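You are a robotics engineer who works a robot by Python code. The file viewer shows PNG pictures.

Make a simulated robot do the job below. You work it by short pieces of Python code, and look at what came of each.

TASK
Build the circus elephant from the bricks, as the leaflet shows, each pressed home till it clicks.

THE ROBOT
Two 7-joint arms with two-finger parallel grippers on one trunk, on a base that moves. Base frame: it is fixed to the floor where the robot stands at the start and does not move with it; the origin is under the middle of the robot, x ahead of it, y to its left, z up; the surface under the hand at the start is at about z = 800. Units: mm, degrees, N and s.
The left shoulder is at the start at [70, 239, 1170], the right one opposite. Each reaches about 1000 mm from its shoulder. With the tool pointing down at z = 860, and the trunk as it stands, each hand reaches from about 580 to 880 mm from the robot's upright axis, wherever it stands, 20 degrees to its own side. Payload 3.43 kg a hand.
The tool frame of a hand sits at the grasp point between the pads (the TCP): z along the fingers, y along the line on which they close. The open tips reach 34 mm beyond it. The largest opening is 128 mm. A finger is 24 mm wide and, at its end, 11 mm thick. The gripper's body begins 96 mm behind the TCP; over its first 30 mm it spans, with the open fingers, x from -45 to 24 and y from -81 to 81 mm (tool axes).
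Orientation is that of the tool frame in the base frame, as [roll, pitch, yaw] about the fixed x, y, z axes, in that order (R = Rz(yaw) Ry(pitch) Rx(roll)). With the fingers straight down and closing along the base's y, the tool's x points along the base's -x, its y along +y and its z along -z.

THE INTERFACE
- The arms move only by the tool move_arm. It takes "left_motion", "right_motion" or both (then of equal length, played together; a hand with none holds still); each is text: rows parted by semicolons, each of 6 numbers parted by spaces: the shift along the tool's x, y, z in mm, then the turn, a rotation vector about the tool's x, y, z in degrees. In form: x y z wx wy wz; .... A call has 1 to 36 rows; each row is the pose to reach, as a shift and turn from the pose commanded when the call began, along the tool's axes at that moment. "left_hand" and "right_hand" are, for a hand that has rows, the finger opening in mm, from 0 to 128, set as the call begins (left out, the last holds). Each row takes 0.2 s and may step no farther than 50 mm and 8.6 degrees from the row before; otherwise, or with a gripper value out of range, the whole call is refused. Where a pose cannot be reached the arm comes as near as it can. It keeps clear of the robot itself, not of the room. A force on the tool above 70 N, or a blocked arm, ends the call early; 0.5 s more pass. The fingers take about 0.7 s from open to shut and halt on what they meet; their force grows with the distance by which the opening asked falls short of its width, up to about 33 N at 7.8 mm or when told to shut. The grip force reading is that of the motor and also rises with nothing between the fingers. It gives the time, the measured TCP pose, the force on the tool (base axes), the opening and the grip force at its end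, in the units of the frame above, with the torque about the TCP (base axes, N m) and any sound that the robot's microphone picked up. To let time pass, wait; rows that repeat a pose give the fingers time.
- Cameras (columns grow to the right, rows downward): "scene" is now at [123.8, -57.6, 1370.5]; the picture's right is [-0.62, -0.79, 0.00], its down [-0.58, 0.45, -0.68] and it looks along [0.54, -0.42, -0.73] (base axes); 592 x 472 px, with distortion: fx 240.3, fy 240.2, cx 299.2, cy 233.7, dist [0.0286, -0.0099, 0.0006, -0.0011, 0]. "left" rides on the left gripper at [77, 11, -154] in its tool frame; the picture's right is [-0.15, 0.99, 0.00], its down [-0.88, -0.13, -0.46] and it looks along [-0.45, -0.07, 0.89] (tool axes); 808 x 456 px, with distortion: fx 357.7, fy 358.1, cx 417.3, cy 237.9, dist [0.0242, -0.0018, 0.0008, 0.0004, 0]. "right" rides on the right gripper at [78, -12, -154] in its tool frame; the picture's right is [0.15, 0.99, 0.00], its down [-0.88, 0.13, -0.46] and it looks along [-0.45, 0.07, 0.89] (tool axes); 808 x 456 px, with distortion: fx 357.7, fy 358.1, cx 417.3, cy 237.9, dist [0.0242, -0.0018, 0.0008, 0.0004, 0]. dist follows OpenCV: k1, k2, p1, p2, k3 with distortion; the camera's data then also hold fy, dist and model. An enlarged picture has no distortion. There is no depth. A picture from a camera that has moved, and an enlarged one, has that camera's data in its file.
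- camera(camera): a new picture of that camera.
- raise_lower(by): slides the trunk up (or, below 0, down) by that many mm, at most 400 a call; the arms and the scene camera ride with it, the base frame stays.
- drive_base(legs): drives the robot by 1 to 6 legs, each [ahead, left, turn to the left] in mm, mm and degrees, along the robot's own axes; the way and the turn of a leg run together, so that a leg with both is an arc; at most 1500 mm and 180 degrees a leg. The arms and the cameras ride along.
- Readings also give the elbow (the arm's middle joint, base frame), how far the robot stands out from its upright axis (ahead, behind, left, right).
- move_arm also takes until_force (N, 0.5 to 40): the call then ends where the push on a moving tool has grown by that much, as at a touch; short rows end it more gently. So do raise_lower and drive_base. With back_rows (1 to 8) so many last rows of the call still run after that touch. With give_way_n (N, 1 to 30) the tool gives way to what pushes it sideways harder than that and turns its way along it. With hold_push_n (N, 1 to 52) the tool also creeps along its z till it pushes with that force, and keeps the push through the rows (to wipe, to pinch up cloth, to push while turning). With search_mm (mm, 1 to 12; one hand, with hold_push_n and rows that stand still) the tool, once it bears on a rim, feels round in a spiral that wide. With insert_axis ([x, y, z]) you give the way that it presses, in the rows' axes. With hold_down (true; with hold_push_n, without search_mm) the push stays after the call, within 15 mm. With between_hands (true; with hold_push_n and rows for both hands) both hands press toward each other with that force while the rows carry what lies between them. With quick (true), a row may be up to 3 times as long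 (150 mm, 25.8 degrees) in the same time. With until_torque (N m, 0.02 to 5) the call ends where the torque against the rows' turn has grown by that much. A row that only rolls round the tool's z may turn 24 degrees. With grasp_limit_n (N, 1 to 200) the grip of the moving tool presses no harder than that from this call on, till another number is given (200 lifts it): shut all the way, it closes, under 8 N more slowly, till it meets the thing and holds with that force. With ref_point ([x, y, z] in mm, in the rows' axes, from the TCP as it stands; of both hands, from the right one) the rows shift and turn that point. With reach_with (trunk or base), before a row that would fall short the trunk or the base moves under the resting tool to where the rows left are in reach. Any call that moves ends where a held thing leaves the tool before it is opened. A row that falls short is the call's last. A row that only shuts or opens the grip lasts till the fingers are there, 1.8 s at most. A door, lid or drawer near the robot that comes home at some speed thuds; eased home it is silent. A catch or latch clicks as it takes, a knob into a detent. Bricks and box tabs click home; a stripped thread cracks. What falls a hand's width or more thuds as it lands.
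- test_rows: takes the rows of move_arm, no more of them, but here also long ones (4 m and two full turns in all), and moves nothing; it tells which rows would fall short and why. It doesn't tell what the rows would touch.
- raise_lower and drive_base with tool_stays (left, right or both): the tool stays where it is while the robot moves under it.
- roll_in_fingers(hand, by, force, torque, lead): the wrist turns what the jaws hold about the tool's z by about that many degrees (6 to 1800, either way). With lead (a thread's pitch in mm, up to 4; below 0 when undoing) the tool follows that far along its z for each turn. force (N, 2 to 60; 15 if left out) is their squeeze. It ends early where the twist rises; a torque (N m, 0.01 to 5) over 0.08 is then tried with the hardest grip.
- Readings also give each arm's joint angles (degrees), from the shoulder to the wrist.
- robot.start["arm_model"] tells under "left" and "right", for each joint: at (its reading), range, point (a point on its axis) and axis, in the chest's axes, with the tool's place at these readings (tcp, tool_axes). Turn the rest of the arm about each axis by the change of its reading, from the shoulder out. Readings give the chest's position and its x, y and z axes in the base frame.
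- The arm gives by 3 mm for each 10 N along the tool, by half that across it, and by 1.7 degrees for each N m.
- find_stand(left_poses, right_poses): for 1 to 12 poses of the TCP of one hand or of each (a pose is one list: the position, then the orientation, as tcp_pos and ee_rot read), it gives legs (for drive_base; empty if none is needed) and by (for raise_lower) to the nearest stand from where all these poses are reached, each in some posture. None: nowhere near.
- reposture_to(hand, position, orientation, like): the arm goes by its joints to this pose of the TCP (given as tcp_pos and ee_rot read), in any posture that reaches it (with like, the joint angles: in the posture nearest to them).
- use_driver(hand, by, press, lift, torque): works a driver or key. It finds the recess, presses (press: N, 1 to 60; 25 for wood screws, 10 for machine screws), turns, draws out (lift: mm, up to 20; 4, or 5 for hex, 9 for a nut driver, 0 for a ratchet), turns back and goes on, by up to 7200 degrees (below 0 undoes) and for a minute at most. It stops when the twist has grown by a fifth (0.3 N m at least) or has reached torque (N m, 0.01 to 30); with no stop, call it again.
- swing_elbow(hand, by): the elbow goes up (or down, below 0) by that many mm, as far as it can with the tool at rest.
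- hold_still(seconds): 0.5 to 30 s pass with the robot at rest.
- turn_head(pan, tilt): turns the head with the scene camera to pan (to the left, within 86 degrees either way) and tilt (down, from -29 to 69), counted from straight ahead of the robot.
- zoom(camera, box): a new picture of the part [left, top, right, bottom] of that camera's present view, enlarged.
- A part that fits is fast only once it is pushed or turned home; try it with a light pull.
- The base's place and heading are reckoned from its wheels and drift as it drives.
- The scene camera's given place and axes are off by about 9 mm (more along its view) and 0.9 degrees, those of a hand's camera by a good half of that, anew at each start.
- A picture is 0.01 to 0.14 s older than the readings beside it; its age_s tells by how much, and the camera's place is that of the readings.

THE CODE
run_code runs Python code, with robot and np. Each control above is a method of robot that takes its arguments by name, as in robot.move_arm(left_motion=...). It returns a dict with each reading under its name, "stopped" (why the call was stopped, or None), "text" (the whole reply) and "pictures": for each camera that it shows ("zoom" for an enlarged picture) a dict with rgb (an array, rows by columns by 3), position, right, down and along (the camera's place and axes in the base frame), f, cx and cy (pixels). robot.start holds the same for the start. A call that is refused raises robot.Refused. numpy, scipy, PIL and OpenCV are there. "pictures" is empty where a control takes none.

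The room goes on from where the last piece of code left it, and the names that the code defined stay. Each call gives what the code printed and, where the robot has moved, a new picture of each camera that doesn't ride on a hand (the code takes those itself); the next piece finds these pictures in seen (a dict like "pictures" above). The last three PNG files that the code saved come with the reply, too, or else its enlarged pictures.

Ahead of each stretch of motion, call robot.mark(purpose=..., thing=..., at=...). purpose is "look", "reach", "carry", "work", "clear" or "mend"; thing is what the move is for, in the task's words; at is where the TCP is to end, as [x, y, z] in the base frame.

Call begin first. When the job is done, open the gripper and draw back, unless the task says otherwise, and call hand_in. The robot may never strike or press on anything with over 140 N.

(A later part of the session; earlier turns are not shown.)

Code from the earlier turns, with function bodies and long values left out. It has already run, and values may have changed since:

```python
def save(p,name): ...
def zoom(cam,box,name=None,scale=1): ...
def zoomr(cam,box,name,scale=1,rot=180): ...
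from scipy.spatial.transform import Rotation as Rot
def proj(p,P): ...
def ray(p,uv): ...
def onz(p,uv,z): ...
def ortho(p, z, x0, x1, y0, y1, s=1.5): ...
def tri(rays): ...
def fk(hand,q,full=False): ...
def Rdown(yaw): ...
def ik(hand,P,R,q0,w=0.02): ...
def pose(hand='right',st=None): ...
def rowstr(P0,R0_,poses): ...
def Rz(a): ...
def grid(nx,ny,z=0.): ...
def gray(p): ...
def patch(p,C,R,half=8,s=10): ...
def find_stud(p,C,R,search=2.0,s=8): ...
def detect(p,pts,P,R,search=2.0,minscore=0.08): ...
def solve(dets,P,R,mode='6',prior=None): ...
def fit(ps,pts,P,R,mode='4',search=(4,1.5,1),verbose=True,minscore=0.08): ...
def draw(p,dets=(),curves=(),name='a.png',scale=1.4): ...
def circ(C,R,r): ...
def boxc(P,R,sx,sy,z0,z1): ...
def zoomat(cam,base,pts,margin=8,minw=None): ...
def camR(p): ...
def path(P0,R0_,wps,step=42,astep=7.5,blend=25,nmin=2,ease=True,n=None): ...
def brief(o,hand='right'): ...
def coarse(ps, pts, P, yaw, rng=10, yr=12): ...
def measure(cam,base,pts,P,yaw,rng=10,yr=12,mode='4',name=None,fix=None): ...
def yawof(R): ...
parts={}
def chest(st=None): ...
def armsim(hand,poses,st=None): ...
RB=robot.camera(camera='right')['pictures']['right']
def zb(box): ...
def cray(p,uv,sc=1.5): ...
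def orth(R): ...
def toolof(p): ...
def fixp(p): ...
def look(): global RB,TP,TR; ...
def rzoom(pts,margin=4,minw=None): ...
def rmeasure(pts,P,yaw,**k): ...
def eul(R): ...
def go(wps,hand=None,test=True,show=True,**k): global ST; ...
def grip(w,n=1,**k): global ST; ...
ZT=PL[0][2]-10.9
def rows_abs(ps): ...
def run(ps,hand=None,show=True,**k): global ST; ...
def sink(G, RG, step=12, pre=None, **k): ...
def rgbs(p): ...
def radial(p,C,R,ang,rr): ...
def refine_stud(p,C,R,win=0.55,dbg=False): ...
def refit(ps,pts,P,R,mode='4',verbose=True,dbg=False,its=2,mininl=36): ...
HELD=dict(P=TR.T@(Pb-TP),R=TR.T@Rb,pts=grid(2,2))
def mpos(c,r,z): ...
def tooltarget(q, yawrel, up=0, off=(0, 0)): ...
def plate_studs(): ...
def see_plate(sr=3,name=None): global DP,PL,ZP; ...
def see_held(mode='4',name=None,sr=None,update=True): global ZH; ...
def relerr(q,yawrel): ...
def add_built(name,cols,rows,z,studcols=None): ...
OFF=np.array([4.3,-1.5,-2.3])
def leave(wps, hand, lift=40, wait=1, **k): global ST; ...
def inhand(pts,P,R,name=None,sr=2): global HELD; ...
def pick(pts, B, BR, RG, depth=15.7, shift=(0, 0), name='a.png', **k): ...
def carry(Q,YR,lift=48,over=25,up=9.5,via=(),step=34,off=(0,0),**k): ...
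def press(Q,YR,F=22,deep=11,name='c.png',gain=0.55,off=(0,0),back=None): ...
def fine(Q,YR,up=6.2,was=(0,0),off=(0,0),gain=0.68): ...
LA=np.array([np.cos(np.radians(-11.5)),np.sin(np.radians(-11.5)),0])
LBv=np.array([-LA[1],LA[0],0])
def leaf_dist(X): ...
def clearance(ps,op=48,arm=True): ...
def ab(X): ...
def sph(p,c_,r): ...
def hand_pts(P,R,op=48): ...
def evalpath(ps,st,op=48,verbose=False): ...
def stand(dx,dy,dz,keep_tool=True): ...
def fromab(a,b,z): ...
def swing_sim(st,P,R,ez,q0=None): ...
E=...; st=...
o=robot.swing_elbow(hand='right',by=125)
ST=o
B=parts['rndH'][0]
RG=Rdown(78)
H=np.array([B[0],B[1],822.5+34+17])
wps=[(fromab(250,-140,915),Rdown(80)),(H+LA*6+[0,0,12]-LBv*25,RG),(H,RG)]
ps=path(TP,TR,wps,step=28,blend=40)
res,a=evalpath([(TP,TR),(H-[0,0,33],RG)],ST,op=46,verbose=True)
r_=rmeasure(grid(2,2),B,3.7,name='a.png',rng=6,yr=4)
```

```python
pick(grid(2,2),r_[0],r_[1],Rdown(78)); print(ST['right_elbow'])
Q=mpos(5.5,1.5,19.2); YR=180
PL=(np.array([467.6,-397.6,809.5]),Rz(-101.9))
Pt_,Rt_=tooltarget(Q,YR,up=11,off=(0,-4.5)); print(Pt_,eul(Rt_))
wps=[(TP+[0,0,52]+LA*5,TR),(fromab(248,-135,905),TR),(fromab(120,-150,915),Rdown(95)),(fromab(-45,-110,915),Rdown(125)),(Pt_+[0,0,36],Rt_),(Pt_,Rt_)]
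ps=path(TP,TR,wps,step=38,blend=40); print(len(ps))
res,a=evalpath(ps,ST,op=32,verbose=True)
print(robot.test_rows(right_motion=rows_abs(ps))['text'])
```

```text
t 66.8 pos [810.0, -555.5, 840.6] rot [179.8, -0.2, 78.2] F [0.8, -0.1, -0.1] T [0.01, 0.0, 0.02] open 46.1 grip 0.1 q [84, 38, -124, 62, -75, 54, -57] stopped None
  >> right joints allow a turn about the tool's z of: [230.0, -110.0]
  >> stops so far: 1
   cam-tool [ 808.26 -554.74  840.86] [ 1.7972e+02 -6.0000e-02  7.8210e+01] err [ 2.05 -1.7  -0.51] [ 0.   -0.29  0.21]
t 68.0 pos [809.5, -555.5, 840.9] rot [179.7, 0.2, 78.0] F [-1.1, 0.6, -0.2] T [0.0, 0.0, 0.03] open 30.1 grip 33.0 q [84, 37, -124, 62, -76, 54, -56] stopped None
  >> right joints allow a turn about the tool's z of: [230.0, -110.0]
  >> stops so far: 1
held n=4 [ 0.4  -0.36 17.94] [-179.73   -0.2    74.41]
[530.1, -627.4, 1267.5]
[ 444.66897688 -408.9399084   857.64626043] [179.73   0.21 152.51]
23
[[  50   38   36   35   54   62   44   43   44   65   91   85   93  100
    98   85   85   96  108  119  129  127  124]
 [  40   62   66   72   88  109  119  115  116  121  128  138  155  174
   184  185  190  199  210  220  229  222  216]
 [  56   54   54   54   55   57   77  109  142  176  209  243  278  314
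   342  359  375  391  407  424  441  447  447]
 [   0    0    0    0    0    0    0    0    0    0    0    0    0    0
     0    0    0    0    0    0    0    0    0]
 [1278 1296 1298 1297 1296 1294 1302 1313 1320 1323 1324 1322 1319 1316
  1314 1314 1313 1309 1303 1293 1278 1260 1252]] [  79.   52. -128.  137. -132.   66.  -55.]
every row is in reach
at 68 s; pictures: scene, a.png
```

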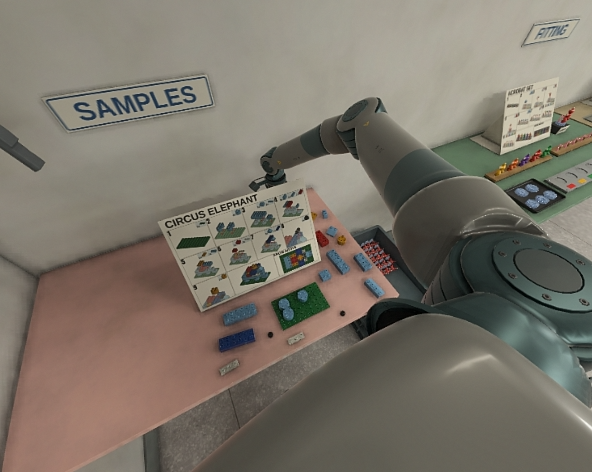

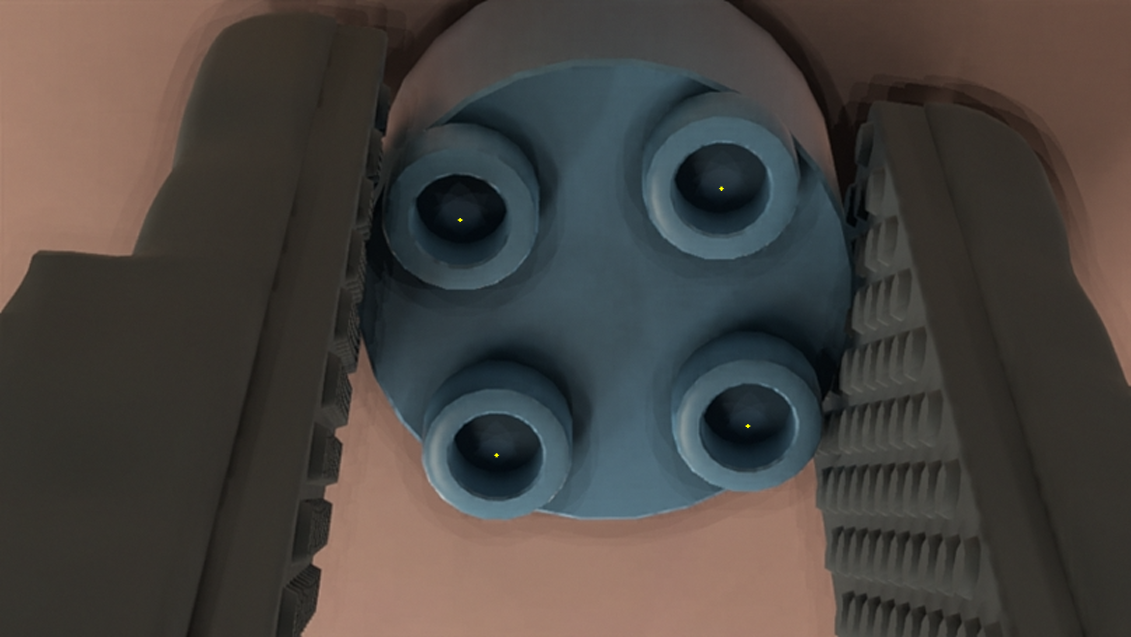

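```python
wps=[(TP+[0,0,52]+LA*5,TR),(fromab(248,-155,905),TR),(fromab(120,-170,915),Rdown(95)),(fromab(-55,-120,915),Rdown(125)),(Pt_+[0,0,36],Rt_),(Pt_,Rt_)]
robot.mark(purpose='carry',thing='round blue brick (fourth leg)',at=tooltarget(Q,YR)[0].tolist())
go(wps,step=36,blend=40)
see_plate(sr=4,name='a.png'); see_held(name='b.png'); e,w=relerr(Q,YR)
```

```text
t 73.5 pos [445.7, -408.4, 860.2] rot [-179.9, 0.2, 152.4] F [0.3, 0.3, 0.9] T [0.0, 0.05, 0.02] open 30.1 grip 32.3 q [75, 53, -122, 137, -132, 69, -58] stopped None
  >> right joints allow a turn about the tool's z of: [250.0, -130.0]
  >> stops so far: 1
   cam-tool [ 444.64 -409.47  860.11] [179.95   0.22 152.52] err [-0.03 -0.53  2.46] [-0.2   0.09  0.01]
refit n=36 rms=0.16px [ 467.39 -396.69  809.72] [ 1.1000e-01 -1.0000e-02 -1.0176e+02]
held n=4 in tool [ 0.43 -0.38 17.95] moved [ 0.02 -0.02  0.  ] [-0.    0.   -0.03]
brick vs seat [ 1.41 -4.04 13.28] deg [-0.16 -0.2  -0.1 ]
at 74 s; pictures: scene, a.png, b.png
```

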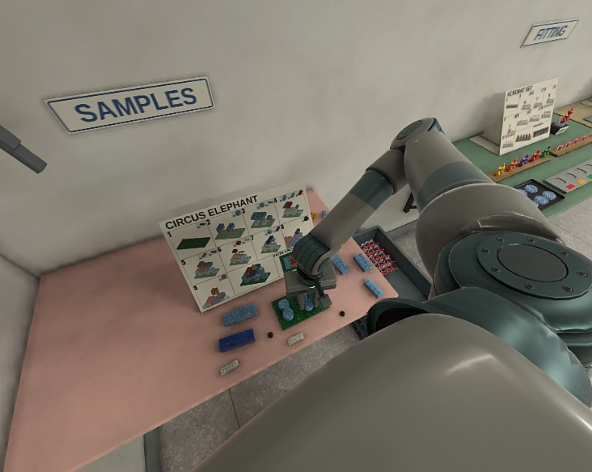

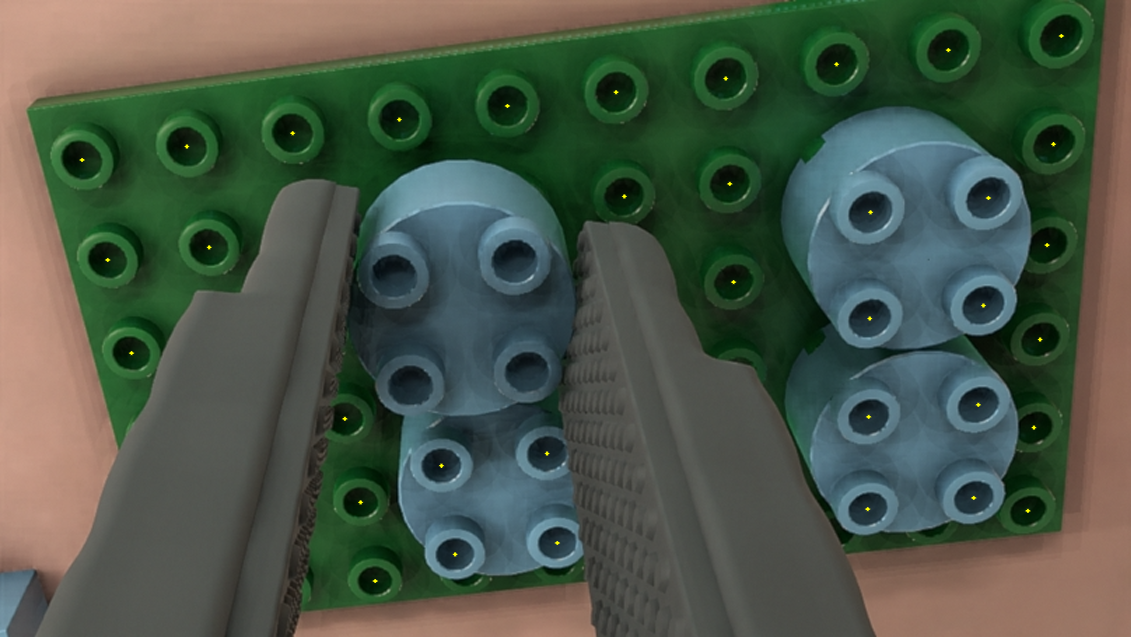

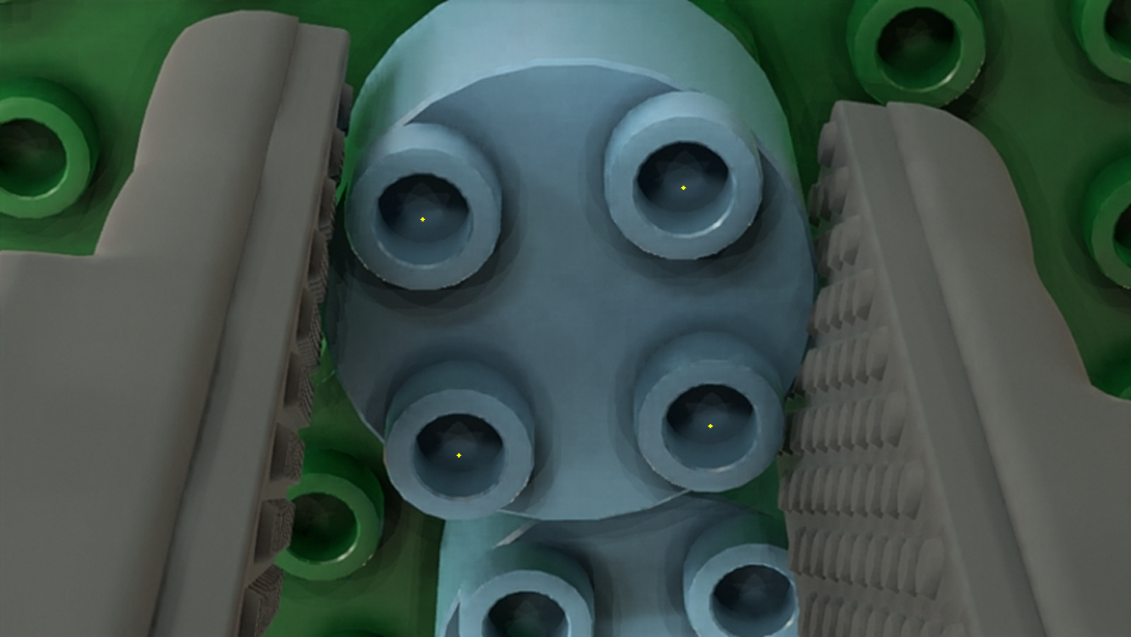

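```python
e,w=fine(Q,YR,was=(0,-4.5),off=(0,-0.5))
if np.hypot(*e[:2])<1.5:
    robot.mark(purpose='work',thing='round blue brick (fourth leg), press home',at=tooltarget(Q,YR)[0].tolist())
    print(press(Q,YR,deep=12))
```

```text
brick vs seat [ 1.41 -4.04 13.28] deg [-0.16 -0.2  -0.1 ]
t 74.8 pos [448.8, -408.4, 853.2] rot [179.5, 0.3, 152.5] F [0.1, -0.5, 0.0] T [0.0, 0.04, 0.0] open 30.1 grip 32.4 q [74, 53, -122, 136, -133, 68, -58] stopped None
  >> right joints allow a turn about the tool's z of: [250.0, -130.0]
  >> stops so far: 1
   cam-tool [ 447.57 -408.12  852.48] [179.47   0.28 152.49] err [-0.85  1.2  -0.56] [ 0.3  -0.16 -0.09]
refit n=35 rms=0.15px [ 467.18 -395.92  808.69] [ 1.5000e-01 -5.0000e-02 -1.0182e+02]
held n=4 in tool [ 0.41 -0.37 17.98] moved [-0.01  0.01  0.03] [-0.    0.   -0.01]
brick vs seat [ 0.1  -1.    6.64] deg [-0.01  0.29 -0.06]
brick vs seat [ 0.1  -1.    6.64] deg [-0.01  0.29 -0.06]
t 77.7 pos [449.1, -408.8, 849.0] rot [179.7, 0.2, 152.5] F [1.3, 0.3, -0.5] T [0.01, -0.02, -0.01] open 30.1 grip 33.3 q [75, 53, -124, 136, -132, 68, -58] stopped None
  >> right joints allow a turn about the tool's z of: [250.0, -130.0]
  >> a touch in row 9; it went on from row 10
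  >> heard: click
  >> stops so far: 1
   cam-tool [ 449.13 -407.58  849.41] [1.7968e+02 4.0000e-02 1.5252e+02] err [ 0.97  0.58 12.29] [ 0.08  0.28 -0.  ]
refit n=36 rms=0.14px [ 467.44 -395.17  812.33] [-7.000e-02  6.000e-02 -1.017e+02]
held n=4 in tool [ 0.42 -0.36 17.93] moved [ 0.    0.01 -0.05] [-0.    0.   -0.03]
brick vs seat [-0.01  0.11 -0.06] deg [-0.08  0.04 -0.12]
True
at 78 s; pictures: scene, c.png
```

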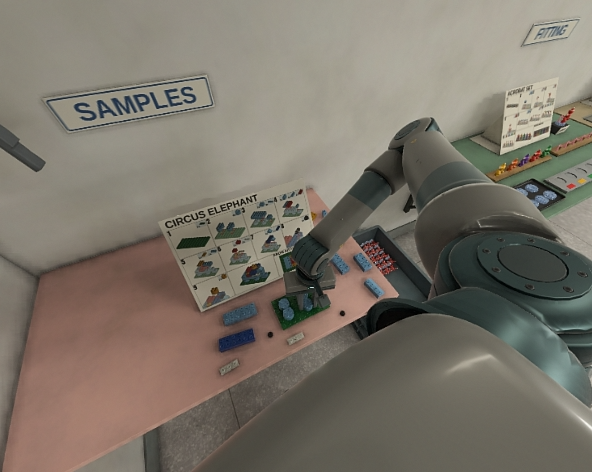

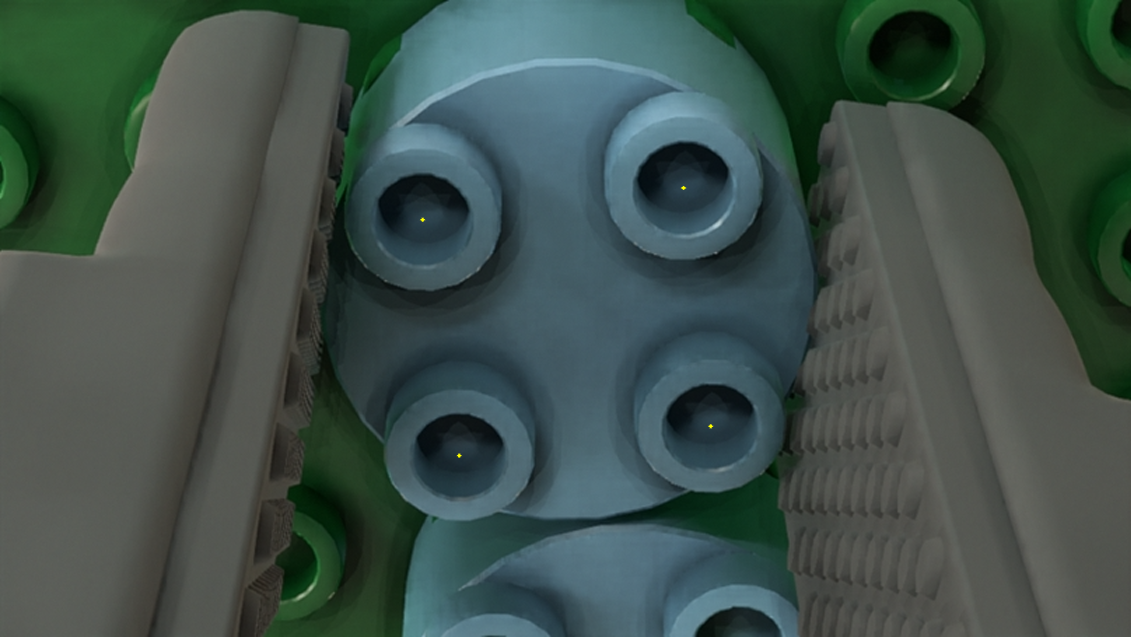

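```python
add_built('leg',[5,6],[1,2],19.2)
def press(Q,YR,F=22,deep=None,name='c.png',gain=0.55,off=(0,0)):
    e,w=relerr(Q,YR); deep=deep or F*0.45+4
    off=np.array(off)+(e[:2]-off)*(1-gain)
    Pq_,Rq_=tooltarget(Q,YR,off=off)
    Rm=Rot.from_rotvec(Rot.from_matrix(Rq_@TR.T).as_rotvec()*gain).as_matrix()@TR
    def tt(up): return PL[0]+PL[1]@(Q+[off[0],off[1],up])-Rm@HELD['P'],Rm
    ups=[max(e[2]-1,min(e[2],5.2))]+([5.5] if e[2]>8 else [])+list(np.arange(3.5,-deep-0.6,-2.5))
    o=run([tt(up) for up in ups],until_force=F)
    see_plate(); see_held(name=name,sr=1.5); relerr(Q,YR)
    return 'click' in o['text']
robot.mark(purpose='clear',thing='round blue brick (fourth leg)',at=(TP+[0,0,45]).tolist())
o=robot.move_arm(right_motion='0 0 2 0 0 0; 0 0 3.0 0 0 0'); ST=o; brief(o); look()
B=parts['b22'][0]+OFF; RG=Rdown(78.4); H=np.array([B[0],B[1],822.5+34+16])
robot.mark(purpose='reach',thing='blue 2x2 brick',at=[B[0],B[1],ZT+42])
leave([(H+[0,0,25],Rdown(88)),(H,RG)],hand=46,lift=38,step=36)
r_=rmeasure(grid(2,2),[B[0],B[1],822.5],-11.6,name='a.png',rng=6,yr=4); print('in tool',np.round(TR.T@(r_[0]-TP),2))
save(RB,'b.png')
```

```text
t 78.4 pos [449.3, -409.0, 847.1] rot [179.7, 0.2, 152.5] F [-0.8, 0.0, -1.5] T [0.02, 0.02, 0.05] open 30.1 grip 33.2 q [75, 53, -124, 136, -132, 67, -58] stopped None
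  >> right joints allow a turn about the tool's z of: [250.0, -130.0]
  >> stops so far: 1
t 82.4 pos [494.0, -521.7, 873.9] rot [179.9, 0.2, 78.3] F [0.3, 0.1, 1.2] T [-0.01, 0.01, 0.0] open 46.4 grip 0.2 q [74, 70, -113, 128, -120, 65, -12] stopped None
  >> right joints allow a turn about the tool's z of: [190.0, -170.0]
  >> stops so far: 1
   cam-tool [ 493.48 -520.69  872.49] [1.7979e+02 1.2000e-01 7.8360e+01] err [-1.44  1.59 -0.01] [-0.16 -0.18 -0.04]
fit n=4 rms=0.05px rad=2.98 [ 494.07 -520.77  822.88] [  0.     0.   -11.55]
in tool [ 0.13  0.41 49.62]
at 82 s; pictures: scene, a.png, b.png
```

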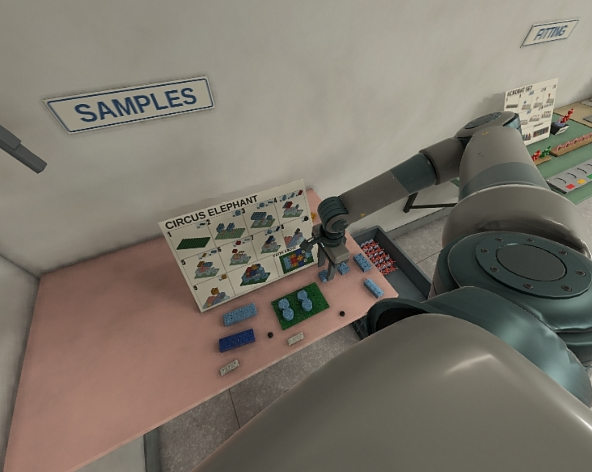

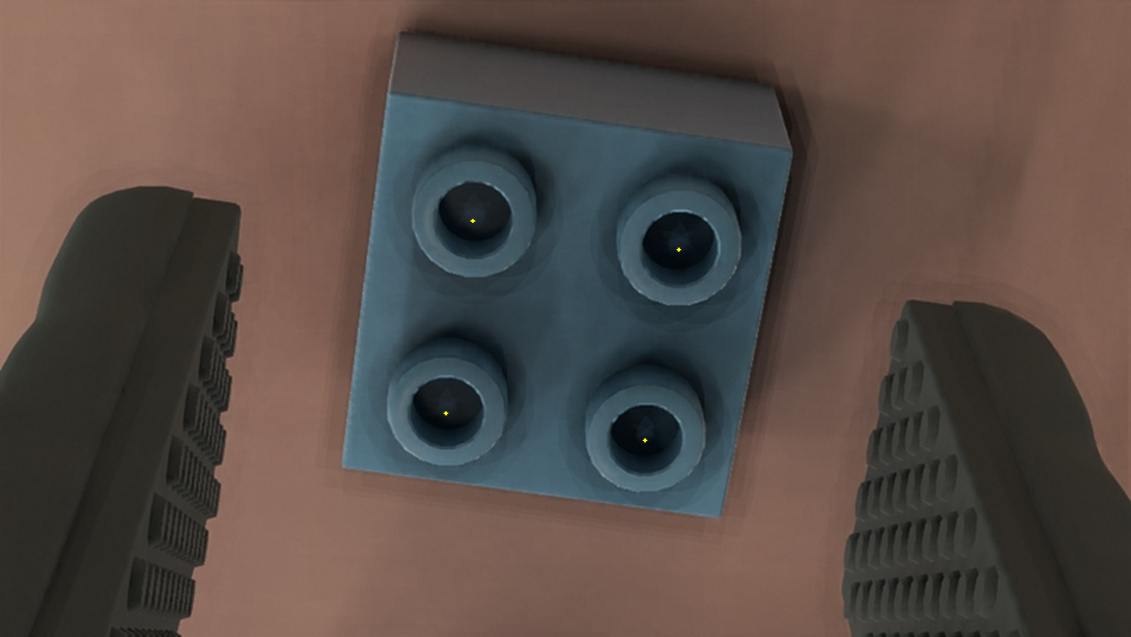

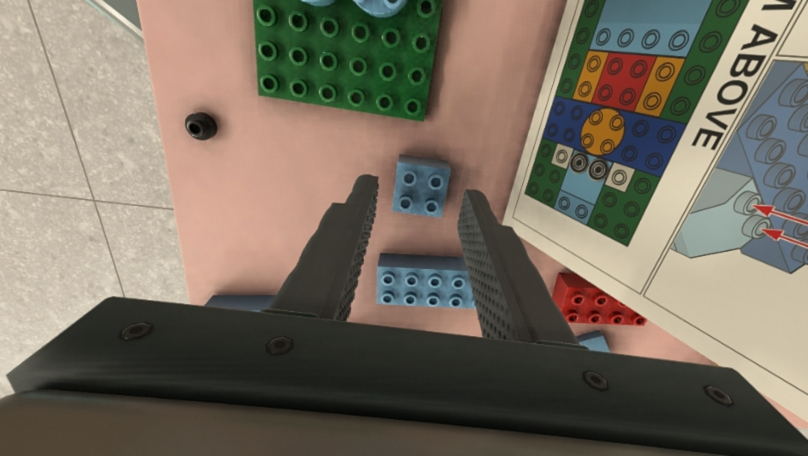

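```python
def yr_for(toolyaw,cands=(0,90,180,270)):
    return min(cands,key=lambda y:abs((yawof(tooltarget(np.zeros(3),y)[1])-toolyaw+180)%360-180))
pick(grid(2,2),r_[0],r_[1],Rdown(78.45))
PL=(np.array([467.0,-395.3,809.5]),Rz(-101.7))
Q=mpos(8.5,2.5,19.2); YR=yr_for(78)
robot.mark(purpose='carry',thing='blue 2x2 brick',at=tooltarget(Q,YR)[0].tolist())
e,w=carry(Q,YR,lift=36,over=18,up=9.5,step=26)
if np.hypot(*e[:2])>1.2: e,w=fine(Q,YR)
if np.hypot(*e[:2])<1.5:
    robot.mark(purpose='work',thing='blue 2x2 brick, press home',at=tooltarget(Q,YR)[0].tolist())
    print(press(Q,YR))
```

```text
t 83.9 pos [495.9, -522.4, 842.0] rot [180.0, 0.0, 78.3] F [-0.1, 0.6, 0.6] T [0.03, 0.01, -0.01] open 46.4 grip 0.1 q [72, 68, -115, 124, -123, 61, -11] stopped None
  >> right joints allow a turn about the tool's z of: [190.0, -170.0]
  >> stops so far: 1
   cam-tool [ 494.8  -521.78  841.2 ] [179.93   0.22  78.39] err [ 0.73 -1.    0.02] [-0.22 -0.03 -0.06]
t 84.7 pos [495.5, -522.4, 842.4] rot [180.0, 0.0, 78.3] F [-0.3, 0.2, -0.2] T [-0.03, -0.01, 0.02] open 30.4 grip 33.0 q [72, 68, -115, 125, -123, 61, -11] stopped None
  >> right joints allow a turn about the tool's z of: [190.0, -170.0]
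  >> stops so far: 1
held n=4 [-0.16 -0.35 19.17] [-1.7984e+02 -2.0000e-02  8.9940e+01]
t 86.4 pos [456.3, -457.3, 858.6] rot [-179.9, 0.0, 78.3] F [0.0, 0.4, 0.2] T [-0.01, -0.02, -0.03] open 30.4 grip 33.3 q [70, 63, -115, 135, -129, 69, 4] stopped None
  >> right joints allow a turn about the tool's z of: [180.0, -190.0]
  >> stops so far: 1
   cam-tool [ 456.46 -455.7   857.23] [-1.7994e+02  1.0000e-01  7.8350e+01] err [ 2.05  2.13 -0.14] [0.07 0.07 0.11]
refit n=33 rms=0.15px [ 468.68 -394.7   807.64] [  -0.21   -0.16 -101.77]
held n=4 in tool [-0.17 -0.35 19.23] moved [-0.02  0.01  0.06] [0.   0.   0.05]
brick vs seat [-1.490e+00  1.000e-02  1.098e+01] deg [0.13 0.22 0.13]
brick vs seat [-1.490e+00  1.000e-02  1.098e+01] deg [0.13 0.22 0.13]
t 87.4 pos [455.8, -456.8, 852.8] rot [-179.9, 0.0, 78.3] F [-0.6, 0.9, -0.6] T [0.02, 0.01, 0.0] open 30.4 grip 32.8 q [70, 63, -115, 134, -129, 68, 4] stopped None
  >> right joints allow a turn about the tool's z of: [180.0, -190.0]
  >> stops so far: 1
   cam-tool [ 455.74 -455.38  852.  ] [1.7987e+02 5.0000e-02 7.8310e+01] err [-0.52  1.29 -0.45] [ 0.12 -0.3   0.04]
refit n=32 rms=0.16px [ 468.63 -393.77  808.61] [ 8.0000e-02 -1.6000e-01 -1.0185e+02]
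held n=4 in tool [-0.17 -0.35 19.22] moved [ 0.   -0.   -0.01] [-0.    0.   -0.01]
brick vs seat [-0.8  -0.23  4.79] deg [0.03 0.26 0.18]
brick vs seat [-0.8  -0.23  4.79] deg [0.03 0.26 0.18]
t 89.7 pos [457.4, -457.8, 847.9] rot [-179.9, 0.3, 78.1] F [-0.7, -1.1, 3.7] T [0.1, -0.03, -0.07] open 30.4 grip 33.4 q [69, 62, -115, 134, -130, 68, 4] stopped stopped in row 9 (right hand): the force on the tool changed by as much as was asked; the commanded pose now lies on the row's line, as far along as the tool got
  >> right joints allow a turn about the tool's z of: [180.0, -190.0]
  >> heard: click
  >> stops so far: 1
  >> stopped in row 9 (right hand): the force on the tool changed by as much as was asked; the commanded pose now lies on the row's line, as far along as the tool got
   cam-tool [ 456.19 -457.36  847.88] [-179.95    0.29   78.  ] err [ 0.38 -1.51 14.67] [-0.05  0.18 -0.21]
refit n=32 rms=0.16px [ 468.6  -394.81  809.43] [-6.000e-02 -1.900e-01 -1.018e+02]
held n=4 in tool [-0.24 -0.35 19.25] moved [-0.06 -0.    0.04] [0.   0.   0.01]
brick vs seat [ 0.16  0.25 -0.21] deg [-0.02  0.06 -0.18]
True
at 90 s; pictures: scene, a.png, b.png, c.png
```

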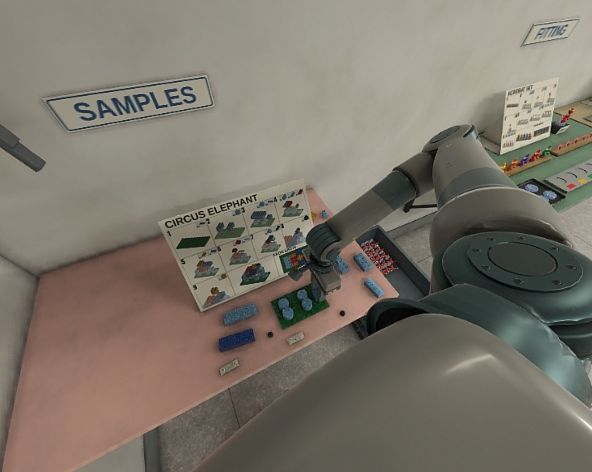

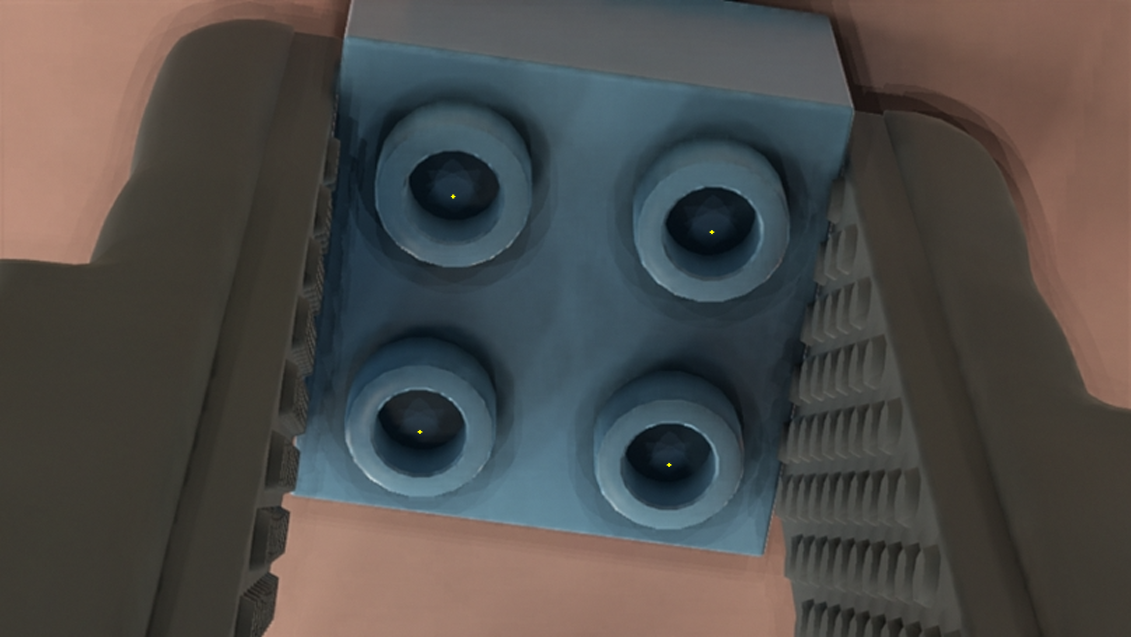

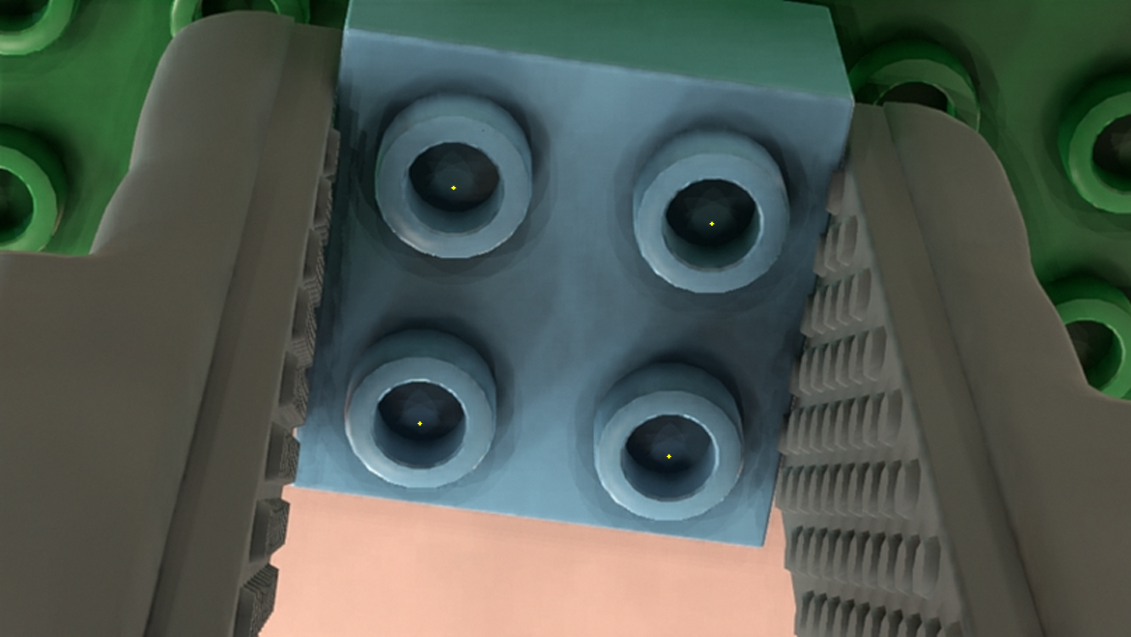

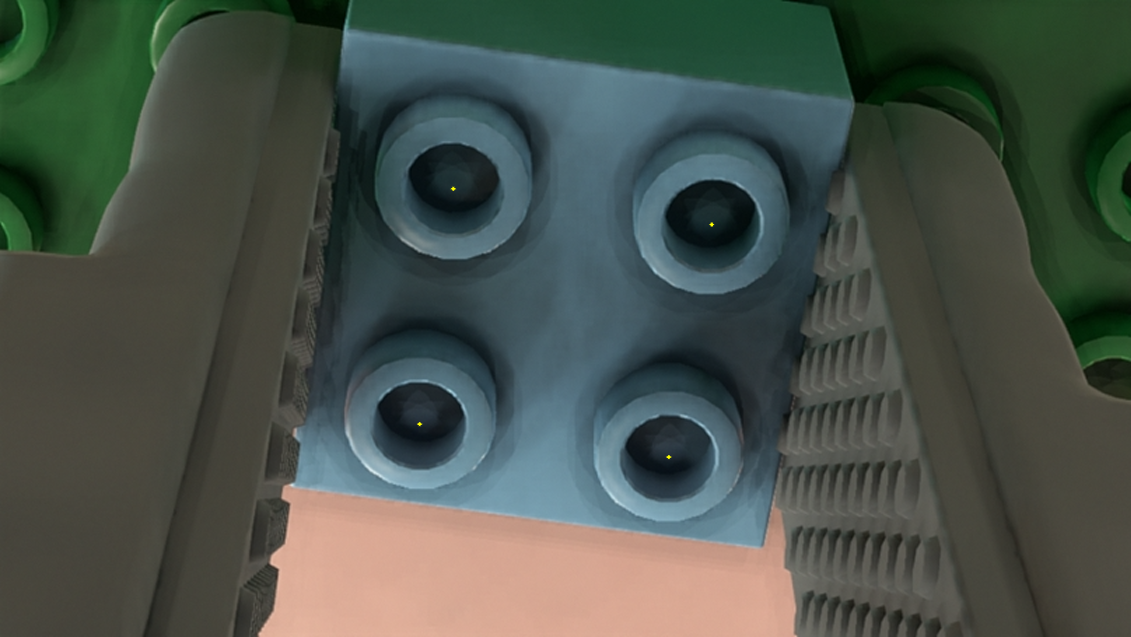

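```python
add_built('tip',[8,9],[2,3],19.2)
B=parts['b26R'][0]+OFF; RG=Rdown(83.3); H=np.array([B[0],B[1],822.5+34+16])
robot.mark(purpose='reach',thing='blue 2x6 brick (far body half)',at=[B[0],B[1],ZT+42])
def leave(wps,hand,lift=40,wait=1,**k):
    global ST
    pk={a:k.pop(a) for a in ('step','astep','blend') if a in k}
    ps=[(TP+[0,0,0.5],TR.copy())]*wait+[(TP+[0,0,6],TR),(TP+[0,0,20],TR)]
    ps+=path(TP+[0,0,20],TR,[(TP+[0,0,lift+15],TR)]+wps,**pk)
    t=robot.test_rows(right_motion=rows_abs(ps))['text']
    if 'every row is in reach' not in t: raise RuntimeError(t)
    d=min(leaf_dist(hand_pts(P,R,hand)).min() for P,R in ps); print('leaflet clearance',round(d))
    if d<22: raise RuntimeError('too near the leaflet')
    return run(ps,hand=hand,**k)
leave([(H+[0,0,22],RG),(H,RG)],hand=110,lift=32,step=36)
r_=rmeasure(grid(6,2),[B[0],B[1],822.5],-6.7,name='a.png',rng=6,yr=3); print('in tool',np.round(TR.T@(r_[0]-TP),2))
save(RB,'b.png')
```

```text
leaflet clearance 24
t 92.7 pos [508.0, -596.6, 871.7] rot [-179.6, 0.0, 83.4] F [0.4, -0.1, -0.2] T [-0.01, 0.02, -0.01] open 110.4 grip 0.0 q [76, 77, -113, 120, -113, 61, -33] stopped None
  >> right joints allow a turn about the tool's z of: [200.0, -140.0]
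  >> stops so far: 1
   cam-tool [ 506.94 -595.6   870.15] [-1.7971e+02 -8.0000e-02  8.3300e+01] err [-1.53 -0.09 -2.35] [0.11 0.28 0.  ]
fit n=12 rms=0.10px rad=2.97 [ 507.02 -594.02  821.06] [ 0.    0.   -6.84]
in tool [ 1.52  0.15 49.09]
at 93 s; pictures: scene, a.png, b.png
```

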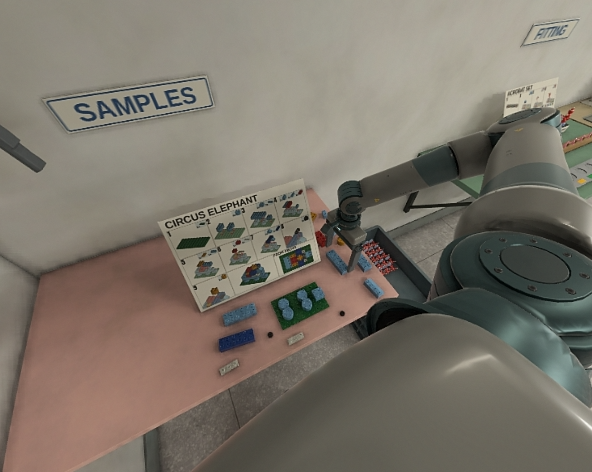

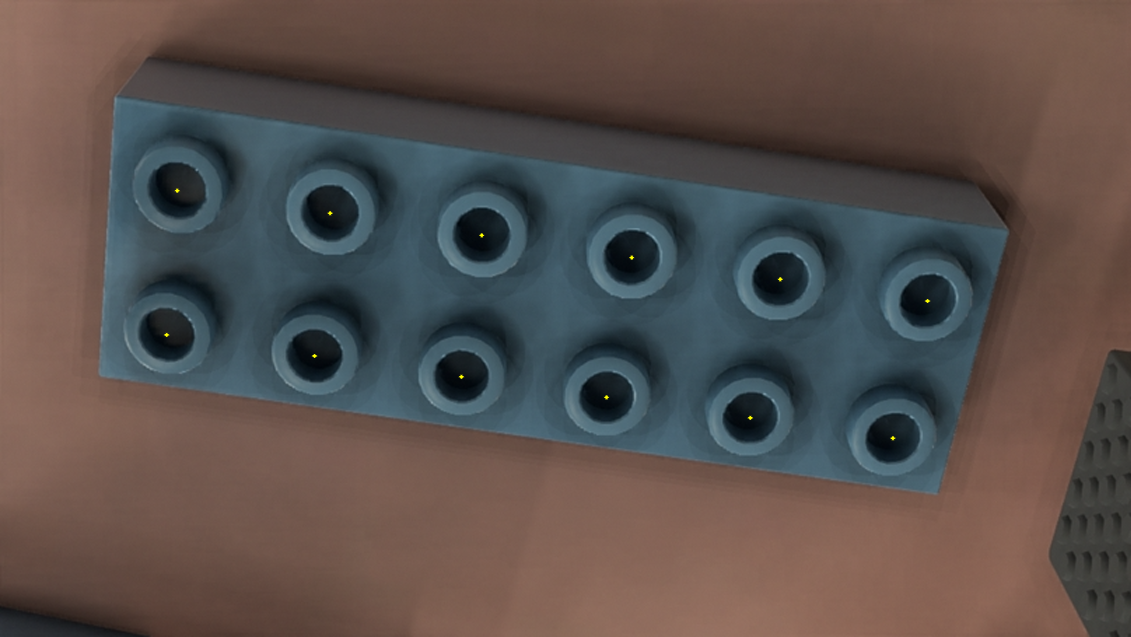

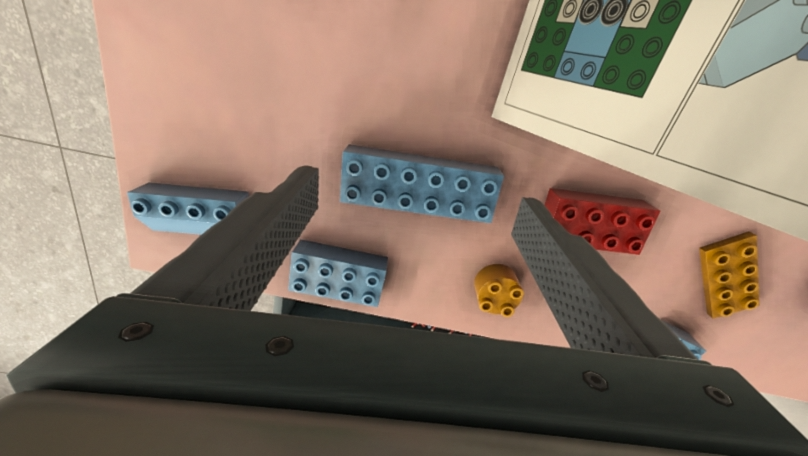

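```python
def carry(Q,YR,lift=48,over=25,up=9.5,via=(),step=34,off=(0,0),op=32,minclear=22,**k):
    Pt_,Rt_=tooltarget(Q,YR,up=up,off=off)
    wps=[(TP+[0,0,lift],TR)]+list(via)+[(Pt_+[0,0,over],Rt_),(Pt_,Rt_)]
    ps=path(TP,TR,wps,step=step,**{a:k[a] for a in ('blend','astep') if a in k})
    d=min(leaf_dist(hand_pts(P,R,op)).min() for P,R in ps); print('rows',len(ps),'leaflet clearance',round(d))
    if d<minclear: raise RuntimeError('too near the leaflet')
    go(wps,step=step,**k)
    see_plate(sr=4); see_held(name='b.png'); return relerr(Q,YR)
pick(grid(6,2),r_[0],r_[1],Rdown(83.16))
Q=mpos(3.5,3.5,38.4); YR=yr_for(168,(0,180))
robot.mark(purpose='carry',thing='blue 2x6 brick (far body half)',at=tooltarget(Q,YR)[0].tolist())
e,w=carry(Q,YR,lift=62,over=28,up=10,op=96,via=[(np.array([475,-500,912.]),Rdown(125))])
```

```text
t 94.1 pos [510.2, -595.4, 839.8] rot [179.9, 0.1, 83.3] F [0.8, 0.2, -0.9] T [-0.02, -0.03, -0.02] open 110.4 grip 0.0 q [72, 74, -114, 118, -116, 58, -31] stopped None
  >> right joints allow a turn about the tool's z of: [200.0, -140.0]
  >> stops so far: 1
   cam-tool [ 508.18 -593.78  837.84] [1.7989e+02 2.0000e-02 8.3430e+01] err [ 1.15  0.24 -1.52] [-0.03 -0.11  0.27]
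t 95.0 pos [509.7, -595.5, 839.6] rot [179.9, 0.0, 83.3] F [-0.6, -0.3, 0.7] T [-0.03, -0.01, -0.01] open 94.3 grip 33.7 q [72, 75, -114, 118, -116, 57, -32] stopped None
  >> right joints allow a turn about the tool's z of: [200.0, -140.0]
  >> stops so far: 1
held n=12 [-0.09 -0.37 17.25] [ 1.7992e+02 -8.0000e-02  9.0140e+01]
rows 15 leaflet clearance 30
t 98.5 pos [489.6, -383.4, 877.5] rot [-179.9, -0.1, 168.2] F [-0.3, 0.6, 0.2] T [0.01, 0.0, -0.01] open 94.3 grip 33.0 q [79, 49, -119, 133, -123, 69, -75] stopped None
  >> right joints allow a turn about the tool's z of: [280.0, -110.0]
  >> stops so far: 1
   cam-tool [ 489.41 -383.83  875.93] [-1.7996e+02 -1.2000e-01  1.6822e+02] err [ 1.75 -1.97  0.93] [ 0.07 -0.04 -0.11]
refit n=35 rms=0.14px [ 470.04 -397.53  807.93] [ 8.0000e-02  9.0000e-02 -1.0173e+02]
held n=12 in tool [-0.05 -0.38 17.25] moved [ 0.04 -0.    0.  ] [-0.    0.    0.01]
brick vs seat [-1.04  0.26 12.3 ] deg [-0.12 -0.2  -0.19]
at 99 s; pictures: scene, a.png, b.png
```

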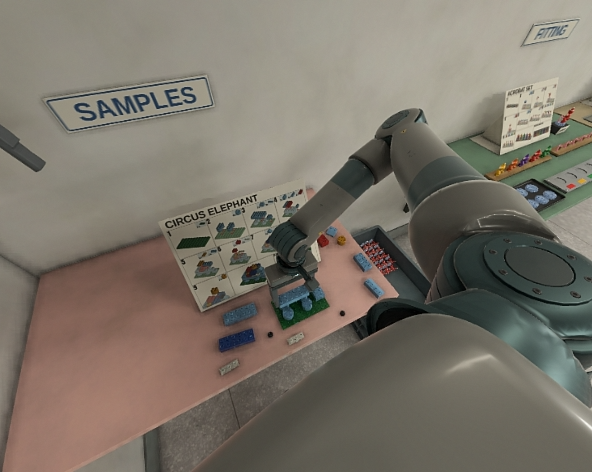

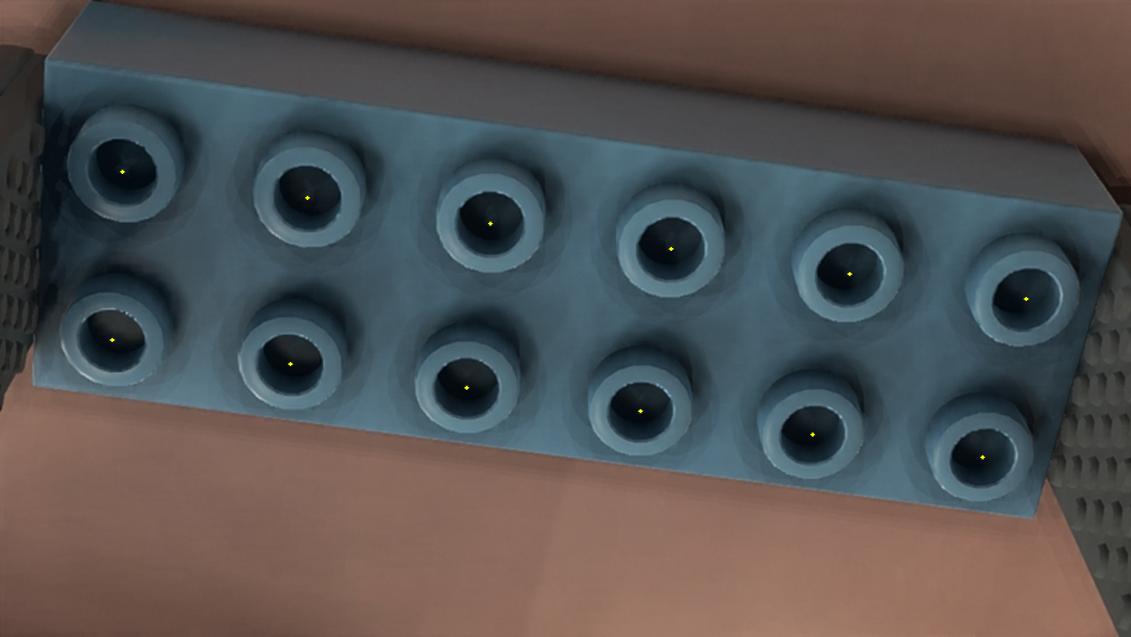

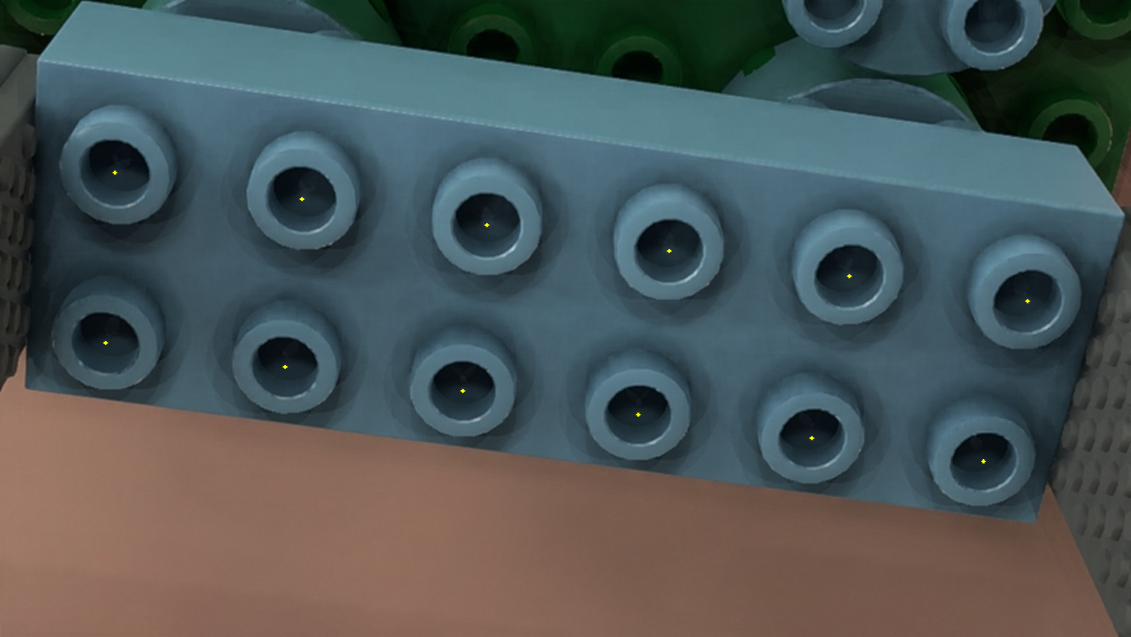

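```python
robot.mark(purpose='work',thing='blue 2x6 brick (far body half), press home',at=tooltarget(Q,YR)[0].tolist())
print(press(Q,YR,F=32,gain=0.6))
```

```text
brick vs seat [-1.04  0.26 12.3 ] deg [-0.12 -0.2  -0.19]
t 101.2 pos [490.7, -383.2, 863.6] rot [-179.8, 0.0, 168.1] F [-1.0, 0.8, 3.6] T [-0.08, -0.05, -0.06] open 94.3 grip 33.4 q [77, 49, -119, 132, -124, 69, -76] stopped stopped in row 11 (right hand): the force on the tool changed by as much as was asked; the commanded pose now lies on the row's line, as far along as the tool got
  >> right joints allow a turn about the tool's z of: [280.0, -110.0]
  >> heard: click
  >> stops so far: 1
  >> stopped in row 11 (right hand): the force on the tool changed by as much as was asked; the commanded pose now lies on the row's line, as far along as the tool got
   cam-tool [ 491.32 -384.55  864.51] [-1.7981e+02  3.0000e-02  1.6820e+02] err [ 2.16 -0.14 17.37] [-0.28 -0.02 -0.14]
refit n=34 rms=0.13px [ 472.16 -397.41  809.21] [ 1.4000e-01  5.0000e-02 -1.0197e+02]
held n=12 in tool [ 1.000e-02 -4.200e-01  1.685e+01] moved [ 0.05 -0.05 -0.4 ] [0.   0.   0.09]
brick vs seat [-0.11  0.16  0.  ] deg [-0.03 -0.31 -0.06]
True
at 101 s; pictures: scene, c.png
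```

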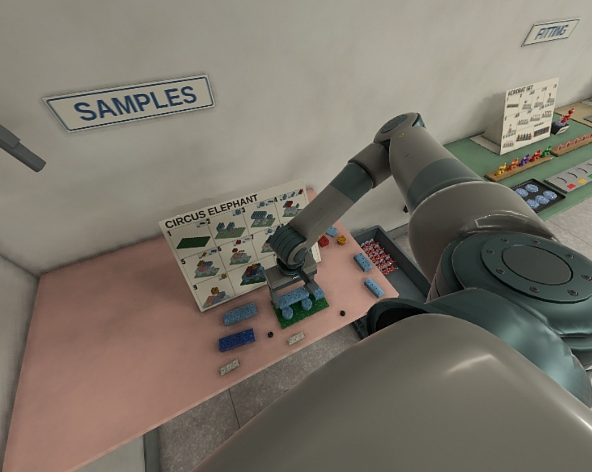

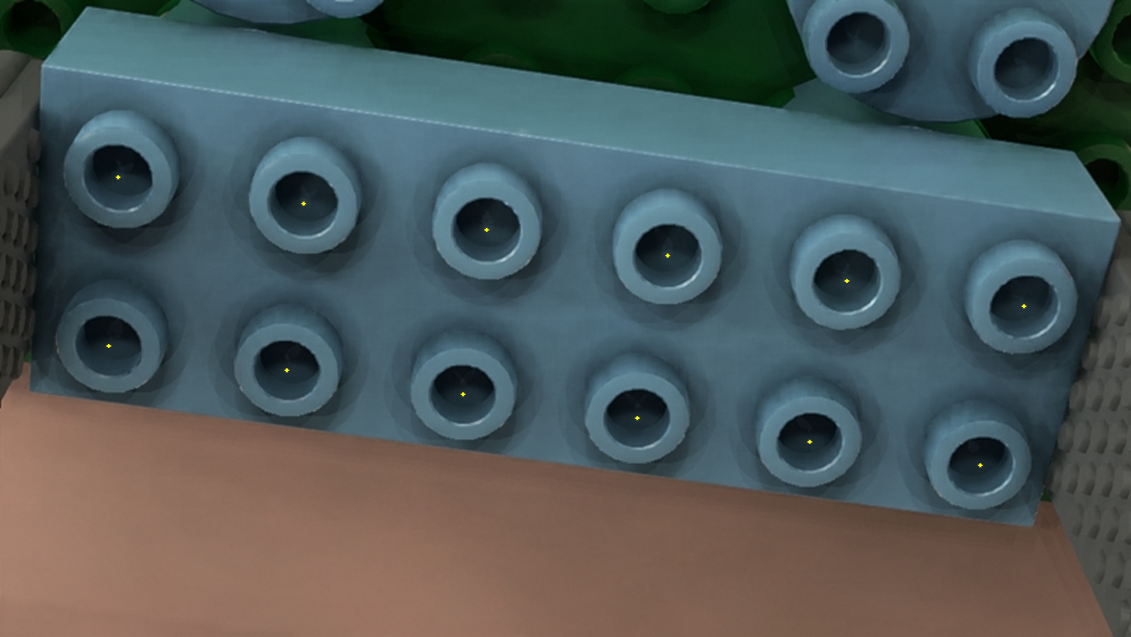

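```python
add_built('body far',range(1,7),[3,4],38.4)
B=parts['b26L'][0]+[1,-0.5,0]; RG=Rdown(164.8); H=np.array([B[0],B[1],822.5+34+17])
robot.mark(purpose='reach',thing='blue 2x6 brick (near body half)',at=[B[0],B[1],ZT+42])
leave([(H+[0,0,40],RG),(H,RG)],hand=109,lift=32,step=36)
r_=rmeasure(grid(6,2),[B[0],B[1],822.5],-105.2,name='a.png',rng=6,yr=3); print('in tool',np.round(TR.T@(r_[0]-TP),2))
save(RB,'b.png')
```

```text
leaflet clearance 64
t 105.0 pos [551.4, -234.8, 873.6] rot [179.9, 0.1, 165.0] F [-0.6, 0.6, 0.0] T [0.06, -0.01, 0.01] open 109.2 grip 0.1 q [78, 27, -112, 119, -114, 72, -66] stopped None
  >> right joints allow a turn about the tool's z of: [270.0, -120.0]
  >> stops so far: 1
   cam-tool [ 549.77 -234.7   873.99] [ 1.7994e+02 -1.0000e-02  1.6492e+02] err [-4.71 -0.51  0.49] [ 0.06 -0.    0.12]
fit n=12 rms=0.06px rad=2.94 [ 552.51 -234.2   822.65] [   0.      0.   -105.16]
in tool [-2.54  1.14 51.34]
at 105 s; pictures: scene, a.png, b.png
```

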